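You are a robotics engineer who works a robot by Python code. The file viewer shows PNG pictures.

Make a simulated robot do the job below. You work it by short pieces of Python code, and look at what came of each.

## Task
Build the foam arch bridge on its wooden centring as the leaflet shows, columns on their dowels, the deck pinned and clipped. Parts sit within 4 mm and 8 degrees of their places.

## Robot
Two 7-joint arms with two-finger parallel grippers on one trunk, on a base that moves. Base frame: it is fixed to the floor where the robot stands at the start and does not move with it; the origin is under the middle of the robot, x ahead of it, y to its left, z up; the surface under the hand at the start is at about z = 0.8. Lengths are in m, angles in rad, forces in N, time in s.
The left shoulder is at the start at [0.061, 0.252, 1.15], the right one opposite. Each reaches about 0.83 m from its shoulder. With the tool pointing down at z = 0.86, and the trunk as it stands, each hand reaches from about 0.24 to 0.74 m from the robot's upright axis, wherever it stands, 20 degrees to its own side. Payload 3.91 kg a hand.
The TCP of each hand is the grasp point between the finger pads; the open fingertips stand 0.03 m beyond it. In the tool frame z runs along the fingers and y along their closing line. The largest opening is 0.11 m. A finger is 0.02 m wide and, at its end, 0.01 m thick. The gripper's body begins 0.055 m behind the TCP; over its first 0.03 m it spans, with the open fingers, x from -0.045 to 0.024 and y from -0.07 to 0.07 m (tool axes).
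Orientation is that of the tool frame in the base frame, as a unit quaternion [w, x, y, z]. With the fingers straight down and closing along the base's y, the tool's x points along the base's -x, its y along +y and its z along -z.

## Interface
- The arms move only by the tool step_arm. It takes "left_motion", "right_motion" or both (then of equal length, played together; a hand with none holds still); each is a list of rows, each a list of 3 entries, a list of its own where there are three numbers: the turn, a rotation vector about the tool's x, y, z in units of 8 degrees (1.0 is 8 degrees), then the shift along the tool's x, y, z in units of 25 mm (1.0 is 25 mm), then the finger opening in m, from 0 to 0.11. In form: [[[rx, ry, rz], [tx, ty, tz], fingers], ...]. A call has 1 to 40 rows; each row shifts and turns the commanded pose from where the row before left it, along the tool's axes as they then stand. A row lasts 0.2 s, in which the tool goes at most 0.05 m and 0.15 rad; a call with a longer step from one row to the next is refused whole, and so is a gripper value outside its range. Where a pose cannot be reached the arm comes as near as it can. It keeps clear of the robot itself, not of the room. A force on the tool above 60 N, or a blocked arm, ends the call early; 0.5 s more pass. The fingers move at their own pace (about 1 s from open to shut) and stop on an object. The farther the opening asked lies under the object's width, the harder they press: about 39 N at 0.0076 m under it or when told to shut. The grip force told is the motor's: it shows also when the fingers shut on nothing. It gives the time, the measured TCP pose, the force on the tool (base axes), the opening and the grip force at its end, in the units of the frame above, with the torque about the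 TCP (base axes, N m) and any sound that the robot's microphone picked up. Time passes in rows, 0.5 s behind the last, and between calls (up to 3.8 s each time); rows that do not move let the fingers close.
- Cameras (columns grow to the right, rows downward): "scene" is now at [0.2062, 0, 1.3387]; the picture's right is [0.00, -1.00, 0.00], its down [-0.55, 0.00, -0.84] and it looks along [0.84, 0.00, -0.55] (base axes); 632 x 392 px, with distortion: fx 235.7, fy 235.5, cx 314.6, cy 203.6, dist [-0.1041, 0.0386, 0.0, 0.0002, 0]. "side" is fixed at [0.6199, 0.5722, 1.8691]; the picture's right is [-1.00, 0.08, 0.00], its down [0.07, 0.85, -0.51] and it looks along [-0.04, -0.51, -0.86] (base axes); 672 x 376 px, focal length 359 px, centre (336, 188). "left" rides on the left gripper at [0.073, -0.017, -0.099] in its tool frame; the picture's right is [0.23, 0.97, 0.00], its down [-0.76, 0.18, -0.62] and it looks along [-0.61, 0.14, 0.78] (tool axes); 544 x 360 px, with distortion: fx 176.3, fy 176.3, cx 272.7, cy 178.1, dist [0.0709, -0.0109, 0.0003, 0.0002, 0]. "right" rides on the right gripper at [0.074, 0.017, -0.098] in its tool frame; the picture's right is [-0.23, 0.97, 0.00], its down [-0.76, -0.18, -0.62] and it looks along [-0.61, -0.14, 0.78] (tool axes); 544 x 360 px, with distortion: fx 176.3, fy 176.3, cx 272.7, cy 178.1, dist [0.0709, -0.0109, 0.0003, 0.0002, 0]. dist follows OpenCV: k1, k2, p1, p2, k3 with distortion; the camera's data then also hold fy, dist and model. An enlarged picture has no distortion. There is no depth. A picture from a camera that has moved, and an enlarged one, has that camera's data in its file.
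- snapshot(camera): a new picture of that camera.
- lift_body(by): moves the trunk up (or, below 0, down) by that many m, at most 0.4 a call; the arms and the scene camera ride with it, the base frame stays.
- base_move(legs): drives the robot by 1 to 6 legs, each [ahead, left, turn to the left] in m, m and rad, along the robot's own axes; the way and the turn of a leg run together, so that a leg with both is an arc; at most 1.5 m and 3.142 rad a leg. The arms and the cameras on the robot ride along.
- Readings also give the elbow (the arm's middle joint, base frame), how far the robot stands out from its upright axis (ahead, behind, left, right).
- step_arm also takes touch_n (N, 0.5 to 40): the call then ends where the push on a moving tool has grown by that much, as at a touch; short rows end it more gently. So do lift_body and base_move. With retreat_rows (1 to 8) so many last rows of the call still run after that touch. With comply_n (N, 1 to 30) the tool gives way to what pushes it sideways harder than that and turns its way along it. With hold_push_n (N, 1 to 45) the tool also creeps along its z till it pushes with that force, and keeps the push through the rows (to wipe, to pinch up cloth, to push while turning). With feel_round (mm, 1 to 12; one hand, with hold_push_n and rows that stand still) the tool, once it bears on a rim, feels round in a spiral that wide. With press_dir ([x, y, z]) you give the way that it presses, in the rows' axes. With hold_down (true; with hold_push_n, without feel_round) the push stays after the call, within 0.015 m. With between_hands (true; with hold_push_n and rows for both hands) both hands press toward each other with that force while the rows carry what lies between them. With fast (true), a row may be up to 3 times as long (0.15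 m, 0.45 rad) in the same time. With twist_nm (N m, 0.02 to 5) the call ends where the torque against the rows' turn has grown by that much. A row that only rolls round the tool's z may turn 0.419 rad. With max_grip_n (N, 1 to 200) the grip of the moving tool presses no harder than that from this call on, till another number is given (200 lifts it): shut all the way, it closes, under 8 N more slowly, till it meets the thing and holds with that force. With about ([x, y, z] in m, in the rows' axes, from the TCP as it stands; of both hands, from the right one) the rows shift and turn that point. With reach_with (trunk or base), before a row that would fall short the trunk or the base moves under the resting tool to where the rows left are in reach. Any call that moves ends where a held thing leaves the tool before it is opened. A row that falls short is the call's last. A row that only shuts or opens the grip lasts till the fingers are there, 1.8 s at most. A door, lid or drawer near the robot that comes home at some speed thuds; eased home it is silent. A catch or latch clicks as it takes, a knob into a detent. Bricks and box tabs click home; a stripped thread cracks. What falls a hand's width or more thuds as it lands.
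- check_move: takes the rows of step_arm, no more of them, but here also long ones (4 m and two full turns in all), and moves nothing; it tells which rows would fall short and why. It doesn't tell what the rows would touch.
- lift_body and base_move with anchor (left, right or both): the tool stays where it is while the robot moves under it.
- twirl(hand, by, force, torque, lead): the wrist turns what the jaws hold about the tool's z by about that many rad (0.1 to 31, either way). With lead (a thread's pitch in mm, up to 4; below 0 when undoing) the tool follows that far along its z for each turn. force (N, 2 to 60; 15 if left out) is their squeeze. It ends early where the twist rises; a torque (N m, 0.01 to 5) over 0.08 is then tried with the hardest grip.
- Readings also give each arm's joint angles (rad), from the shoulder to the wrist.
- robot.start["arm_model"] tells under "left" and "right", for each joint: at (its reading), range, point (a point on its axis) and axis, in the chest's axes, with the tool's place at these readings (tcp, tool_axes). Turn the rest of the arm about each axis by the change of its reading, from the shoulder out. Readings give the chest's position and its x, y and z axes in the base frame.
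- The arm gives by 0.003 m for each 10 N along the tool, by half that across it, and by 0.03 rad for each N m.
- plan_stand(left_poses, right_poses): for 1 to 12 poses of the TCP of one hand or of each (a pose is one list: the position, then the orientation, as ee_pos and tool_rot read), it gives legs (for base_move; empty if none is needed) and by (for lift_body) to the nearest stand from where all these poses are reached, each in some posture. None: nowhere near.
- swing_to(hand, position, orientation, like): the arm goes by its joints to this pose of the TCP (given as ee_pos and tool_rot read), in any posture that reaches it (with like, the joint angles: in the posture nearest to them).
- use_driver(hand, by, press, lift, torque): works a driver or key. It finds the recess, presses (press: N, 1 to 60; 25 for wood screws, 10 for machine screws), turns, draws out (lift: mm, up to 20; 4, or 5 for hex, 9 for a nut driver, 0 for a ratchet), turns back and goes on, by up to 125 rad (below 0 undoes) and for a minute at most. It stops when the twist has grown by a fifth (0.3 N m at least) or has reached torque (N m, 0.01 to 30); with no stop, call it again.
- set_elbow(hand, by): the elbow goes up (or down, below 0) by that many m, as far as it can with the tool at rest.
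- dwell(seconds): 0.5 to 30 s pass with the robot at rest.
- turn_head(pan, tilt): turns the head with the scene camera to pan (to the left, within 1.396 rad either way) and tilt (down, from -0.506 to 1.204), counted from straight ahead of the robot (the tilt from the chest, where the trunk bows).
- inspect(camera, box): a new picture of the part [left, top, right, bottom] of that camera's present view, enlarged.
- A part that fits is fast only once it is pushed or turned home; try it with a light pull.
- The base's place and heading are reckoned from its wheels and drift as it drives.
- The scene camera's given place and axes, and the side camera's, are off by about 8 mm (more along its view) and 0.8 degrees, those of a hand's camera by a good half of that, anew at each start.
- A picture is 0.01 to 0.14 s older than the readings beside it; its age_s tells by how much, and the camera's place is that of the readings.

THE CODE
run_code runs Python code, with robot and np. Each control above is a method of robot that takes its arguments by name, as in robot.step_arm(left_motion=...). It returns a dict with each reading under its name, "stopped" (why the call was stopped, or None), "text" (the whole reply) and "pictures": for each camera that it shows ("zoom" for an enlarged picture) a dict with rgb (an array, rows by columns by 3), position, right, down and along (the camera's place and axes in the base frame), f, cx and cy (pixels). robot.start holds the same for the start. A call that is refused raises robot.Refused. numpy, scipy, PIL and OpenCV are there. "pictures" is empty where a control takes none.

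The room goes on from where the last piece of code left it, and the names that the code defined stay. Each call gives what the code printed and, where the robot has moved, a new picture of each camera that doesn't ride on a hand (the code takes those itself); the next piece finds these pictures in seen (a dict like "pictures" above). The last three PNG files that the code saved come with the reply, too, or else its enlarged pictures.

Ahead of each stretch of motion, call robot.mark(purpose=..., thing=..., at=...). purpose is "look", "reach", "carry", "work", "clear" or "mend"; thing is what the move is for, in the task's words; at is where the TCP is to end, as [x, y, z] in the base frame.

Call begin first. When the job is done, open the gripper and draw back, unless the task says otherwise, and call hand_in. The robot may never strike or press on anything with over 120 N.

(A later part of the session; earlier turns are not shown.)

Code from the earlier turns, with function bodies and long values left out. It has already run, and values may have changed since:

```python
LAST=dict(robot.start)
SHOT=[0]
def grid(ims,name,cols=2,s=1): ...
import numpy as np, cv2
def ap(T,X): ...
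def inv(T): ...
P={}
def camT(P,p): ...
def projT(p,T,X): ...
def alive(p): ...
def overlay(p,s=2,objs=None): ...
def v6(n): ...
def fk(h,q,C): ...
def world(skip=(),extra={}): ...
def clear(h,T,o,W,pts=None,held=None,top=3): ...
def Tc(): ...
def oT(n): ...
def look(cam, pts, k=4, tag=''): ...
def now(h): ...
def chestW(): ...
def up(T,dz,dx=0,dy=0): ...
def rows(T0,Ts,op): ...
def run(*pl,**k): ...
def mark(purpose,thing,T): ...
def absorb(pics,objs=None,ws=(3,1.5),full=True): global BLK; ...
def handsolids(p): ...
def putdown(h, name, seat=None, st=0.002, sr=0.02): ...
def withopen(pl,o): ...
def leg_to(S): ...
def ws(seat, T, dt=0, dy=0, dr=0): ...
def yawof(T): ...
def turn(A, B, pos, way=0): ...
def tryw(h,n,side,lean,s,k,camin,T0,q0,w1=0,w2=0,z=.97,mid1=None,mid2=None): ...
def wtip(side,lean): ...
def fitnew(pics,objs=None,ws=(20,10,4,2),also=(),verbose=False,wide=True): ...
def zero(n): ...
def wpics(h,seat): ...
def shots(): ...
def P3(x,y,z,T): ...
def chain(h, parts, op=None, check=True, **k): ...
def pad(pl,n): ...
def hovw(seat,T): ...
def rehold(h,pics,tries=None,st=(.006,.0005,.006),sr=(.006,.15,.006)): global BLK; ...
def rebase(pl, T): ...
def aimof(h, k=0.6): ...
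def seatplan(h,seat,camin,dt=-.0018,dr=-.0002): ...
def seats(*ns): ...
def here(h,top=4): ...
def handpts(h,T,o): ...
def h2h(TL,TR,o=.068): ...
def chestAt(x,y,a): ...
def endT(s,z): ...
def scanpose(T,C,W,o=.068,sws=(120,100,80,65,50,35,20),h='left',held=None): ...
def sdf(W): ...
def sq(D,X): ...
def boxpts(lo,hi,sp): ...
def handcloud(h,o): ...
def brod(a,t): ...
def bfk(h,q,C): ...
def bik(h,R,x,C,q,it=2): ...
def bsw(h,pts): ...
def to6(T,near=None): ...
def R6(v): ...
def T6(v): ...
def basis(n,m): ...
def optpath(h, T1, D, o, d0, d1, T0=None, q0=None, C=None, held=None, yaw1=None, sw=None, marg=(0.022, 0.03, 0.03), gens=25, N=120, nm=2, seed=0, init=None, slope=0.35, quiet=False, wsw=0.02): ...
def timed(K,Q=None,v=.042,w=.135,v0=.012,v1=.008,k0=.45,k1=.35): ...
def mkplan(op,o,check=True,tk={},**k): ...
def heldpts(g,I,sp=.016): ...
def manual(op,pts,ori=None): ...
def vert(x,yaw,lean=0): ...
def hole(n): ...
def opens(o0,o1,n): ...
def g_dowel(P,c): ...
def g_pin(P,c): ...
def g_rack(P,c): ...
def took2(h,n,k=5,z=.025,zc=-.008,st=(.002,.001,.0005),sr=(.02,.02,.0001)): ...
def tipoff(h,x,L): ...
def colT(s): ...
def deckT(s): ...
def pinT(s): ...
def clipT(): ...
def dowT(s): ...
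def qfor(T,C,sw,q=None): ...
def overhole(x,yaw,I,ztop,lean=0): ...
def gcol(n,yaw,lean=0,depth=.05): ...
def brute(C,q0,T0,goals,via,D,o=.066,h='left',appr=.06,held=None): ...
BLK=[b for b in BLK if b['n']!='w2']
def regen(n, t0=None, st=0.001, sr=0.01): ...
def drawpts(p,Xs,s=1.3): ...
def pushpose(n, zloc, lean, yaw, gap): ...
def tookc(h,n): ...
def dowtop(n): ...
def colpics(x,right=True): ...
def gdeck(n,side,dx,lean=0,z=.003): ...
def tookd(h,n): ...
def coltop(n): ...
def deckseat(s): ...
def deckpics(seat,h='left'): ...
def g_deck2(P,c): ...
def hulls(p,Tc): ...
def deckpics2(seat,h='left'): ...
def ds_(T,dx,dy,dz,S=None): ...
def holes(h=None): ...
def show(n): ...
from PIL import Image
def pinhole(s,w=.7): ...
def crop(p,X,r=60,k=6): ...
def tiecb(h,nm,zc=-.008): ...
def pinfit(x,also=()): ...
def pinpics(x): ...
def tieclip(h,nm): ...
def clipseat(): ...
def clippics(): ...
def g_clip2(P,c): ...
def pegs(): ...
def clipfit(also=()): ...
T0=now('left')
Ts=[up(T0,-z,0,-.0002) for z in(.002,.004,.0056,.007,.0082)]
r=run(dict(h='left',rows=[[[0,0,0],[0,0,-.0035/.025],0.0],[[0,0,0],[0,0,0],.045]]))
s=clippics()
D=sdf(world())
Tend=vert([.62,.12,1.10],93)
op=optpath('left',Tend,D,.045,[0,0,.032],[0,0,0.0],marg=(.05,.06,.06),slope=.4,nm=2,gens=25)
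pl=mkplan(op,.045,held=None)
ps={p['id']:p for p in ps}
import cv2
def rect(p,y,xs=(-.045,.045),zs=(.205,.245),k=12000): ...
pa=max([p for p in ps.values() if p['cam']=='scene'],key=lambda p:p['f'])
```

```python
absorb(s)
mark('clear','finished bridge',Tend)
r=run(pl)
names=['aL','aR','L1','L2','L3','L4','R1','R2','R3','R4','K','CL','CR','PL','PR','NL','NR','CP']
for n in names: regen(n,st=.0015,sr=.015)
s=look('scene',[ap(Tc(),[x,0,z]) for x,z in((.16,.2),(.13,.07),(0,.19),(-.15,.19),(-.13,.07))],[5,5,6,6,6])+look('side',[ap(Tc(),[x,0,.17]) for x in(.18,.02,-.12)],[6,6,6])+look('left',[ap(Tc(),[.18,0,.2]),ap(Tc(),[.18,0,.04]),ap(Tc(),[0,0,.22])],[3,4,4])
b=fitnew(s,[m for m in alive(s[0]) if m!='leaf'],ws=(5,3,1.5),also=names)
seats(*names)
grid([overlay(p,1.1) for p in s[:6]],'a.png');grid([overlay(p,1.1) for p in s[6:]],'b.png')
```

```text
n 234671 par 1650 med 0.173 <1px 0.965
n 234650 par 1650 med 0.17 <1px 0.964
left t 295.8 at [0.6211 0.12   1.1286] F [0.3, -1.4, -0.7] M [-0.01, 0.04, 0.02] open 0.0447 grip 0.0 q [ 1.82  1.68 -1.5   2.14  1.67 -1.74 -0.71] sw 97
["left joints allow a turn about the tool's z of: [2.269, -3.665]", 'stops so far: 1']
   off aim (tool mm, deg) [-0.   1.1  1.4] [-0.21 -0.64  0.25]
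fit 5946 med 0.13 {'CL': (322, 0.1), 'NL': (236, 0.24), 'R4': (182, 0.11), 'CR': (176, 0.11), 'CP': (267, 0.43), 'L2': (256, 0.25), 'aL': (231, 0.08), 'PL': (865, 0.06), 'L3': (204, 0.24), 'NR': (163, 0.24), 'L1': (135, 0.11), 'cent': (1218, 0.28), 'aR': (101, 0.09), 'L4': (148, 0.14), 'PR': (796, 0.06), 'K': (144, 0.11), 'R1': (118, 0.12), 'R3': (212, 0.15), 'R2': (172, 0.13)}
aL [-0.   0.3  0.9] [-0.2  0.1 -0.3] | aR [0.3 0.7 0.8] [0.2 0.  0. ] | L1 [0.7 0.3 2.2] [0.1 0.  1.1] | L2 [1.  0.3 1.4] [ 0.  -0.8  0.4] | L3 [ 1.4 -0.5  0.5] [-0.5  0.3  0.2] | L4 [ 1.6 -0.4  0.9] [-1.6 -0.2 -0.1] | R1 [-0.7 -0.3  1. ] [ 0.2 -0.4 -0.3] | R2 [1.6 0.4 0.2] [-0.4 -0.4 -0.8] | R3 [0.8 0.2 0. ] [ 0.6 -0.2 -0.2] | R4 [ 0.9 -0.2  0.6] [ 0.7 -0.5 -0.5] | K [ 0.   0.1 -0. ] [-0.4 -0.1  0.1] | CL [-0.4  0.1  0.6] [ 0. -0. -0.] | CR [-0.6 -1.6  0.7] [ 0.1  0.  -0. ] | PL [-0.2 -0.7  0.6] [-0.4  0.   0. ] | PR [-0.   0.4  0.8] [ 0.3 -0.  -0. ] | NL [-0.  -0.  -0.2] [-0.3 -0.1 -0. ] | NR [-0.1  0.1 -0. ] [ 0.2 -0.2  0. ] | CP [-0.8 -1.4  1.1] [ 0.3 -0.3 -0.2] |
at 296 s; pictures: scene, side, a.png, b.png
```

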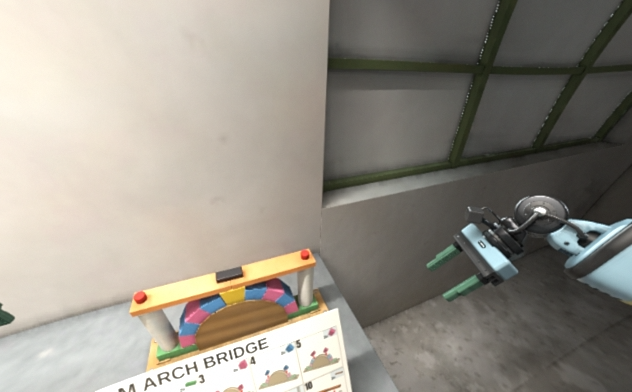

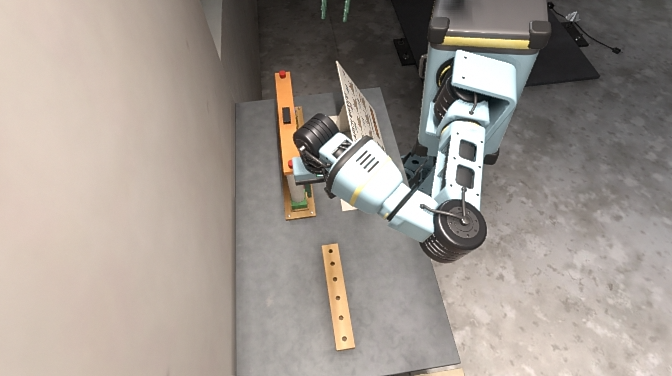

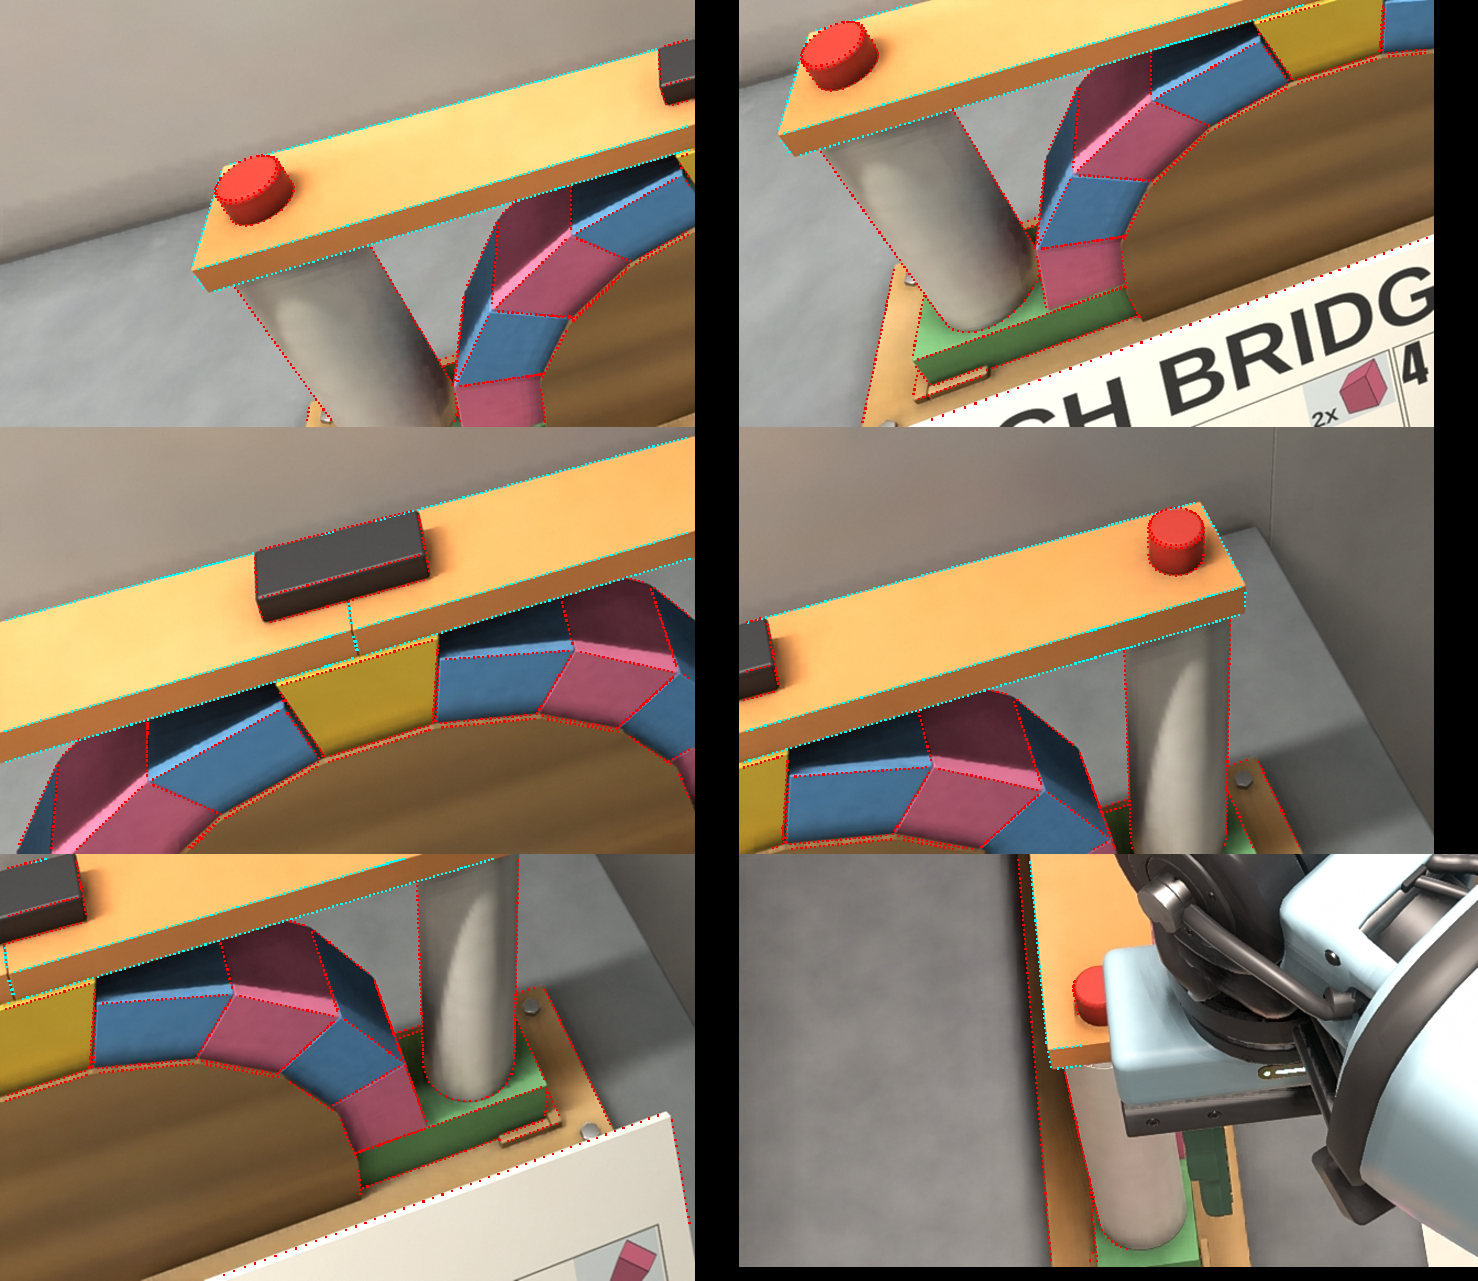

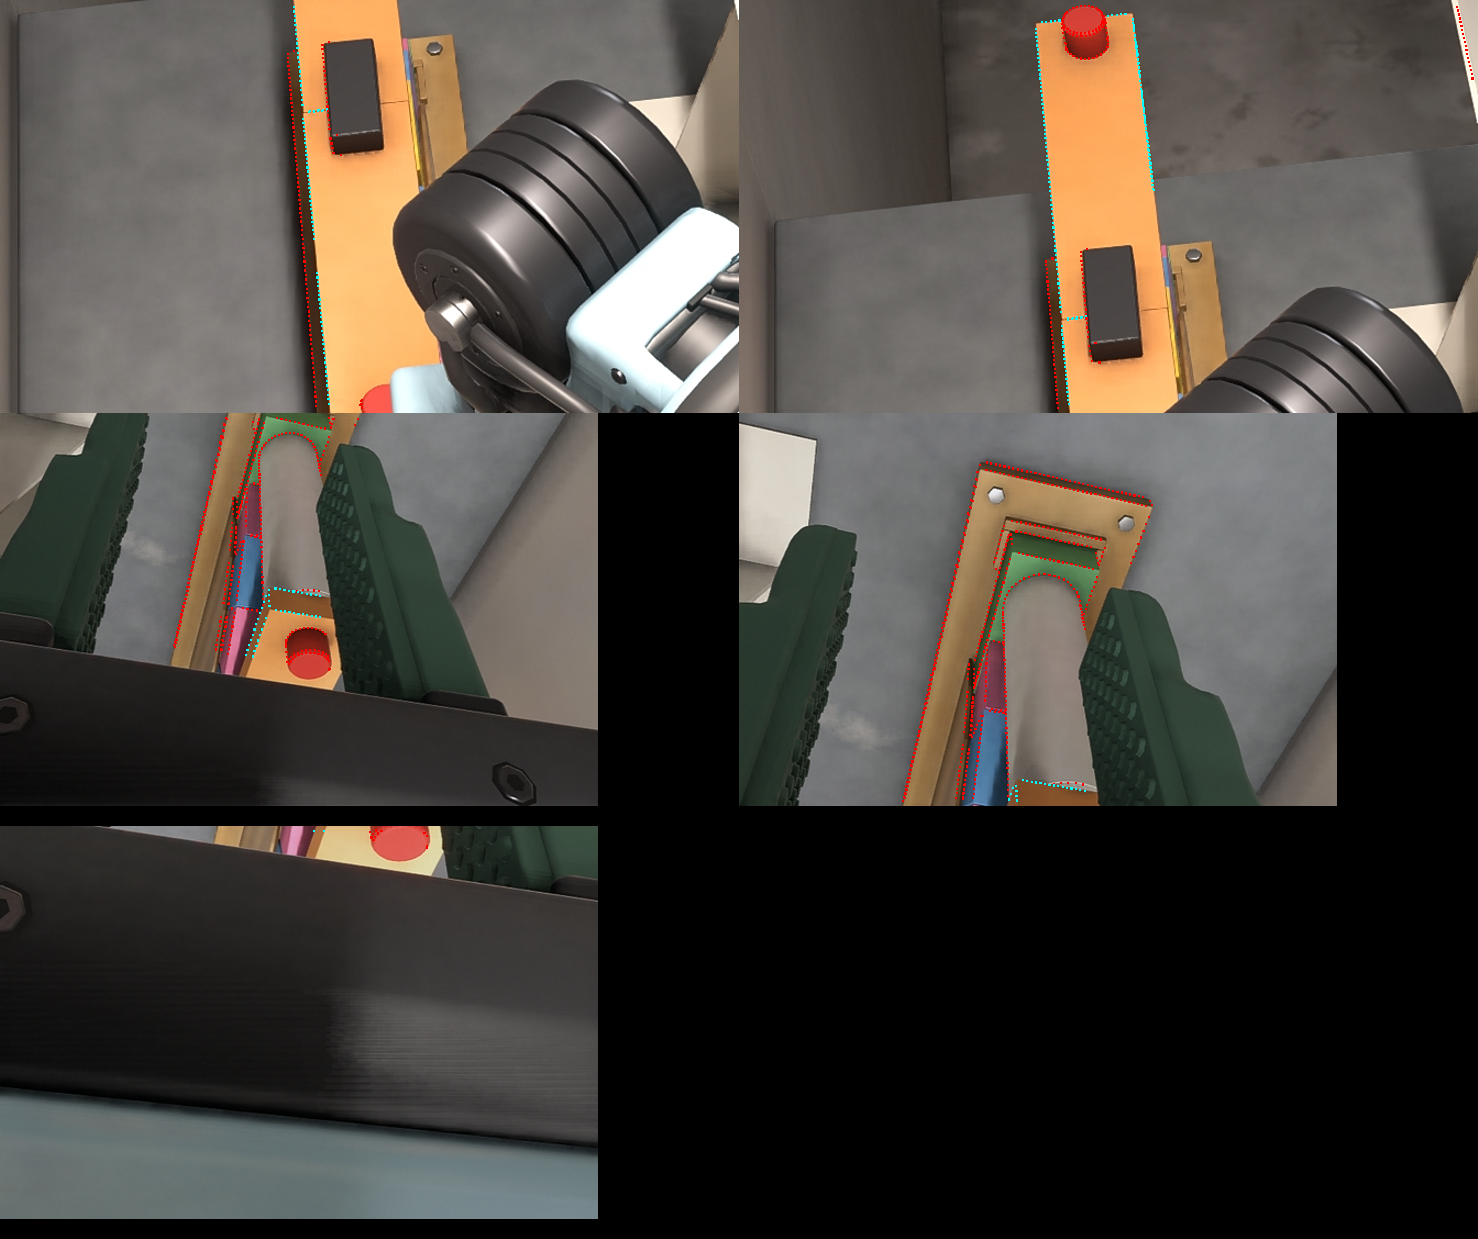

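```python
for n in names:
    if n in('NL','NR'): d=inv(pinT(1 if n=='NL' else -1))@oT(n);print(n,'%.1f mm, tilt %.1f deg'%(np.linalg.norm(d[:3,3])*1000,np.degrees(np.arccos(min(1,d[2,2])))),end=' | ')
    else: print(n,'%.1f mm %.1f deg'%(np.linalg.norm(v6(n)[:3])*1000,np.degrees(np.linalg.norm(v6(n)[3:]))),end=' | ')
lp={b['p']['id']:b['p'] for b in BLK if b['n']=='leaf'}
print();print([(p['id'],p['cam'],p['shot'],round(p['f'])) for p in lp.values()][:12])
st=robot.start['pictures']['scene']['rgb']
s3=look('side',['rack',ap(oT('leaf'),[.1,0,.1])],[3.5,2.5])+look('scene',[ap(Tc(),[0,0,.1])],2.4)
grid([overlay(p,1.1) for p in s3[:2]],'a.png')
Image.fromarray(s3[2]['rgb']).resize((1264,778),Image.LANCZOS).save('b.png')
c=[p for p in lp.values() if p['cam']=='scene' and p['shot']==0]
if c: Image.fromarray(c[0]['rgb']).resize((1264,778),Image.LANCZOS).save('c.png')
else: Image.fromarray(st).resize((1580,980),Image.LANCZOS).save('c.png')
```

```text
aL 0.9 mm 0.3 deg | aR 1.1 mm 0.2 deg | L1 2.3 mm 1.1 deg | L2 1.7 mm 0.9 deg | L3 1.6 mm 0.7 deg | L4 1.9 mm 1.6 deg | R1 1.3 mm 0.6 deg | R2 1.7 mm 0.9 deg | R3 0.8 mm 0.6 deg | R4 1.1 mm 1.0 deg | K 0.1 mm 0.4 deg | CL 0.7 mm 0.1 deg | CR 1.9 mm 0.1 deg | PL 1.0 mm 0.4 deg | PR 0.8 mm 0.3 deg | NL 1.2 mm, tilt 0.3 deg | NR 1.6 mm, tilt 0.5 deg | CP 2.0 mm 0.5 deg | 
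[(0, 'side', 0, 2153), (1, 'side', 0, 2153), (2, 'side', 0, 2153), (4, 'side', 0, 2153), (5, 'side', 0, 2153), (7, 'side', 0, 2153), (8, 'side', 0, 2153), (10, 'side', 0, 2153), (11, 'side', 0, 2153), (21, 'left', 0, 888), (23, 'left', 0, 882), (25, 'left', 0, 882)]
at 296 s; pictures: a.png, b.png, c.png
```

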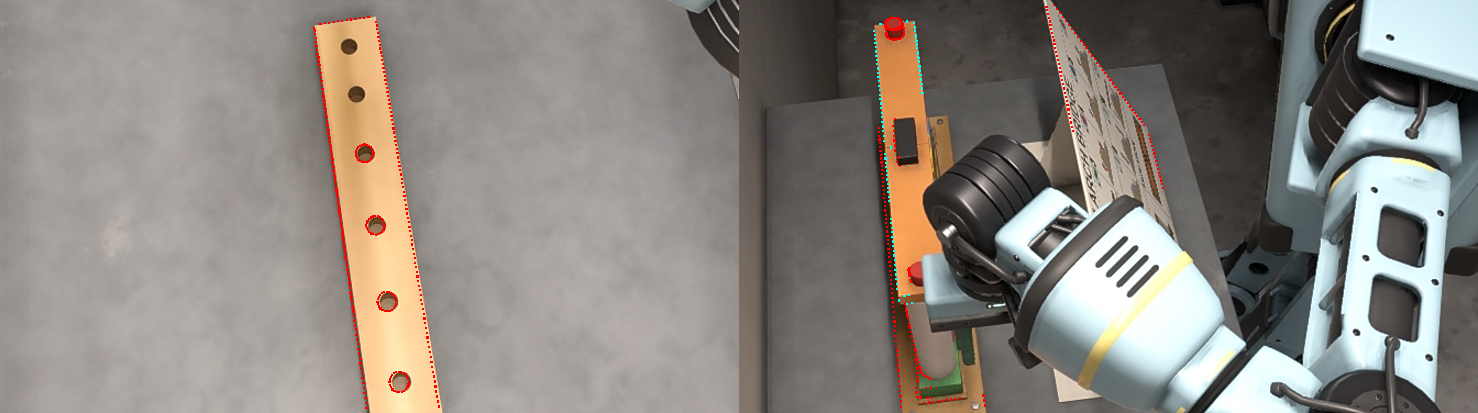

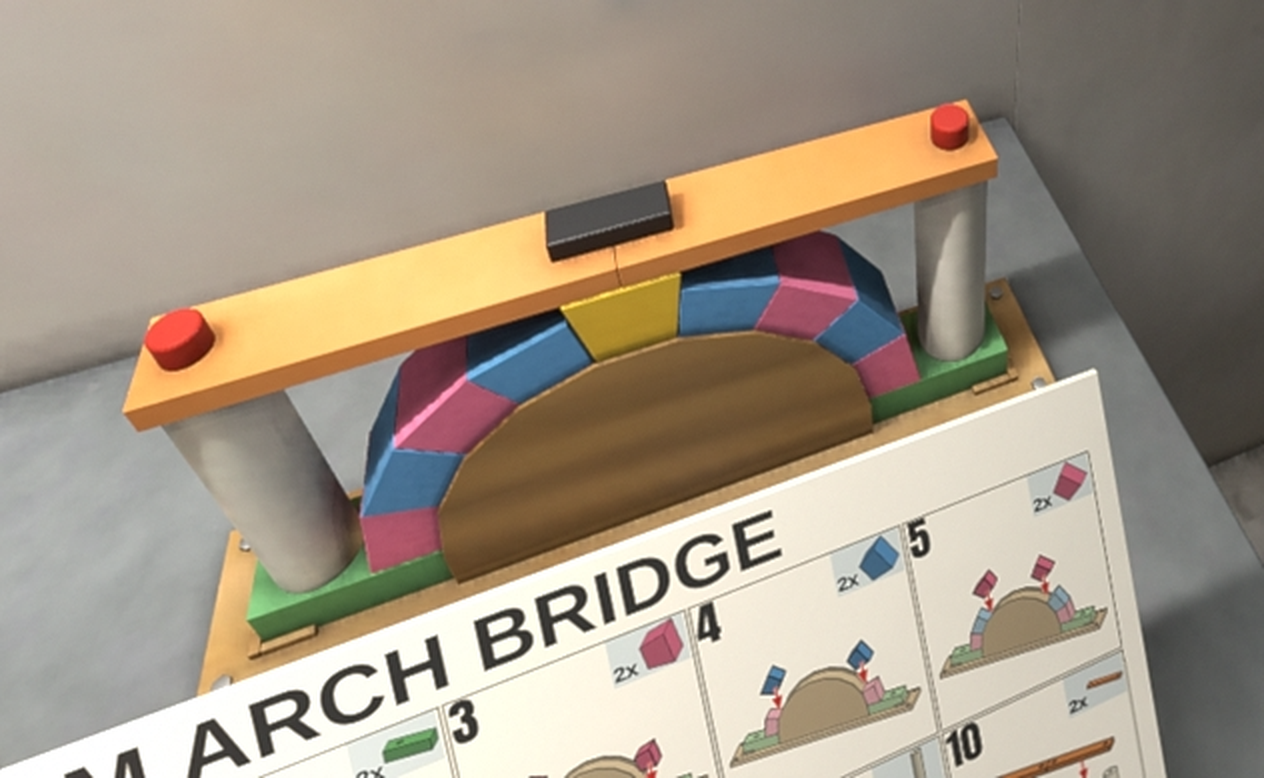

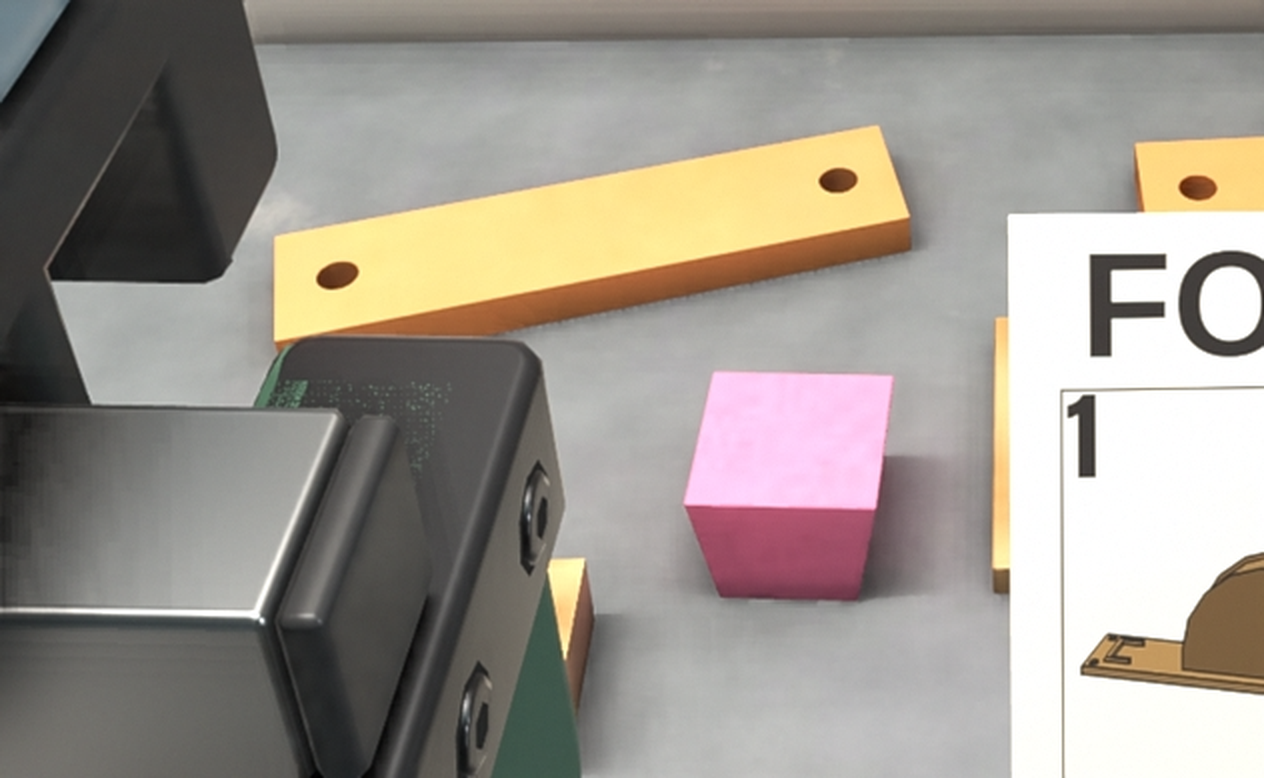

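```python
Image.fromarray(st).crop((330,150,632,392)).resize((1510,1210),Image.LANCZOS).save('c.png')
print(LAST['left_opening'],LAST['right_opening'],LAST['left_grip_force'],LAST['right_grip_force'])
print(clear('left',now('left'),LAST['left_opening'],world(),fk('left',LAST['left_joint angles'],chestW())[1],top=4))
```

```text
0.0447 0.068 0.0 0.2
[(116, 'tip-1', 'leaf'), (144, 'body', 'leaf'), (159, 'back', 'leaf'), (195, 'flange', 'leaf')]
at 296 s; pictures: c.png
```

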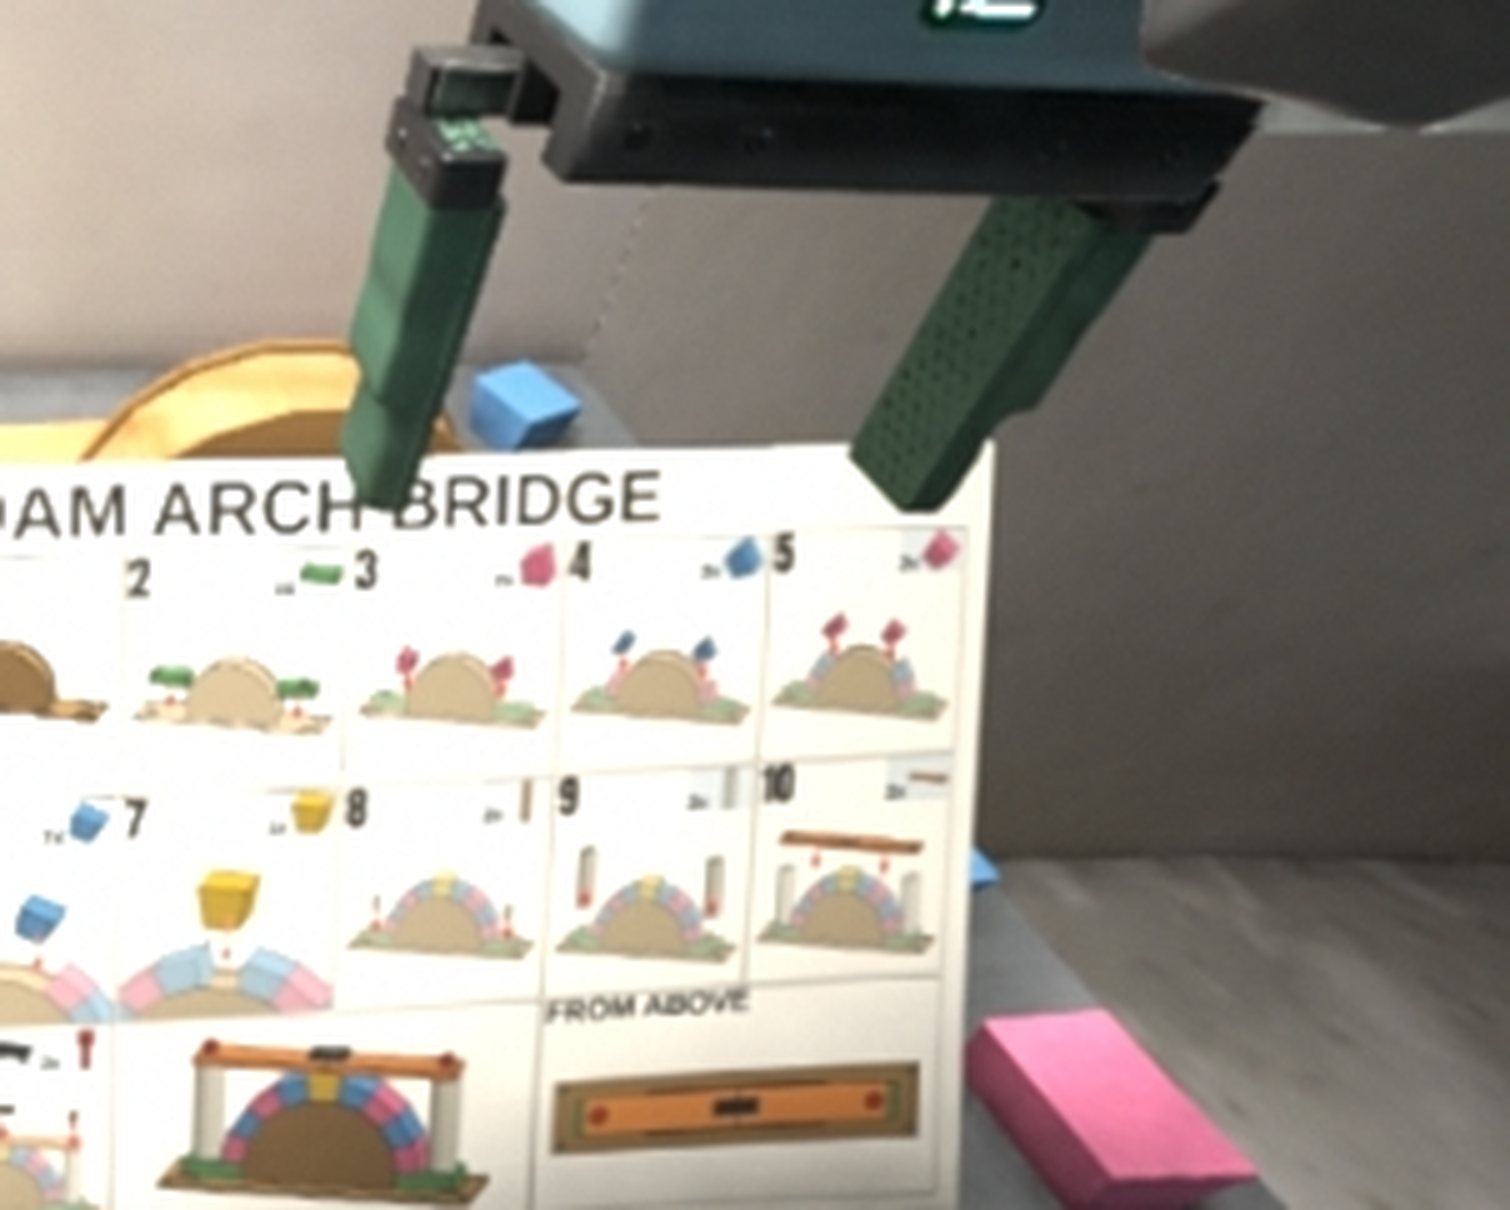

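Request:
hand_in()

```text
Handed in.
```

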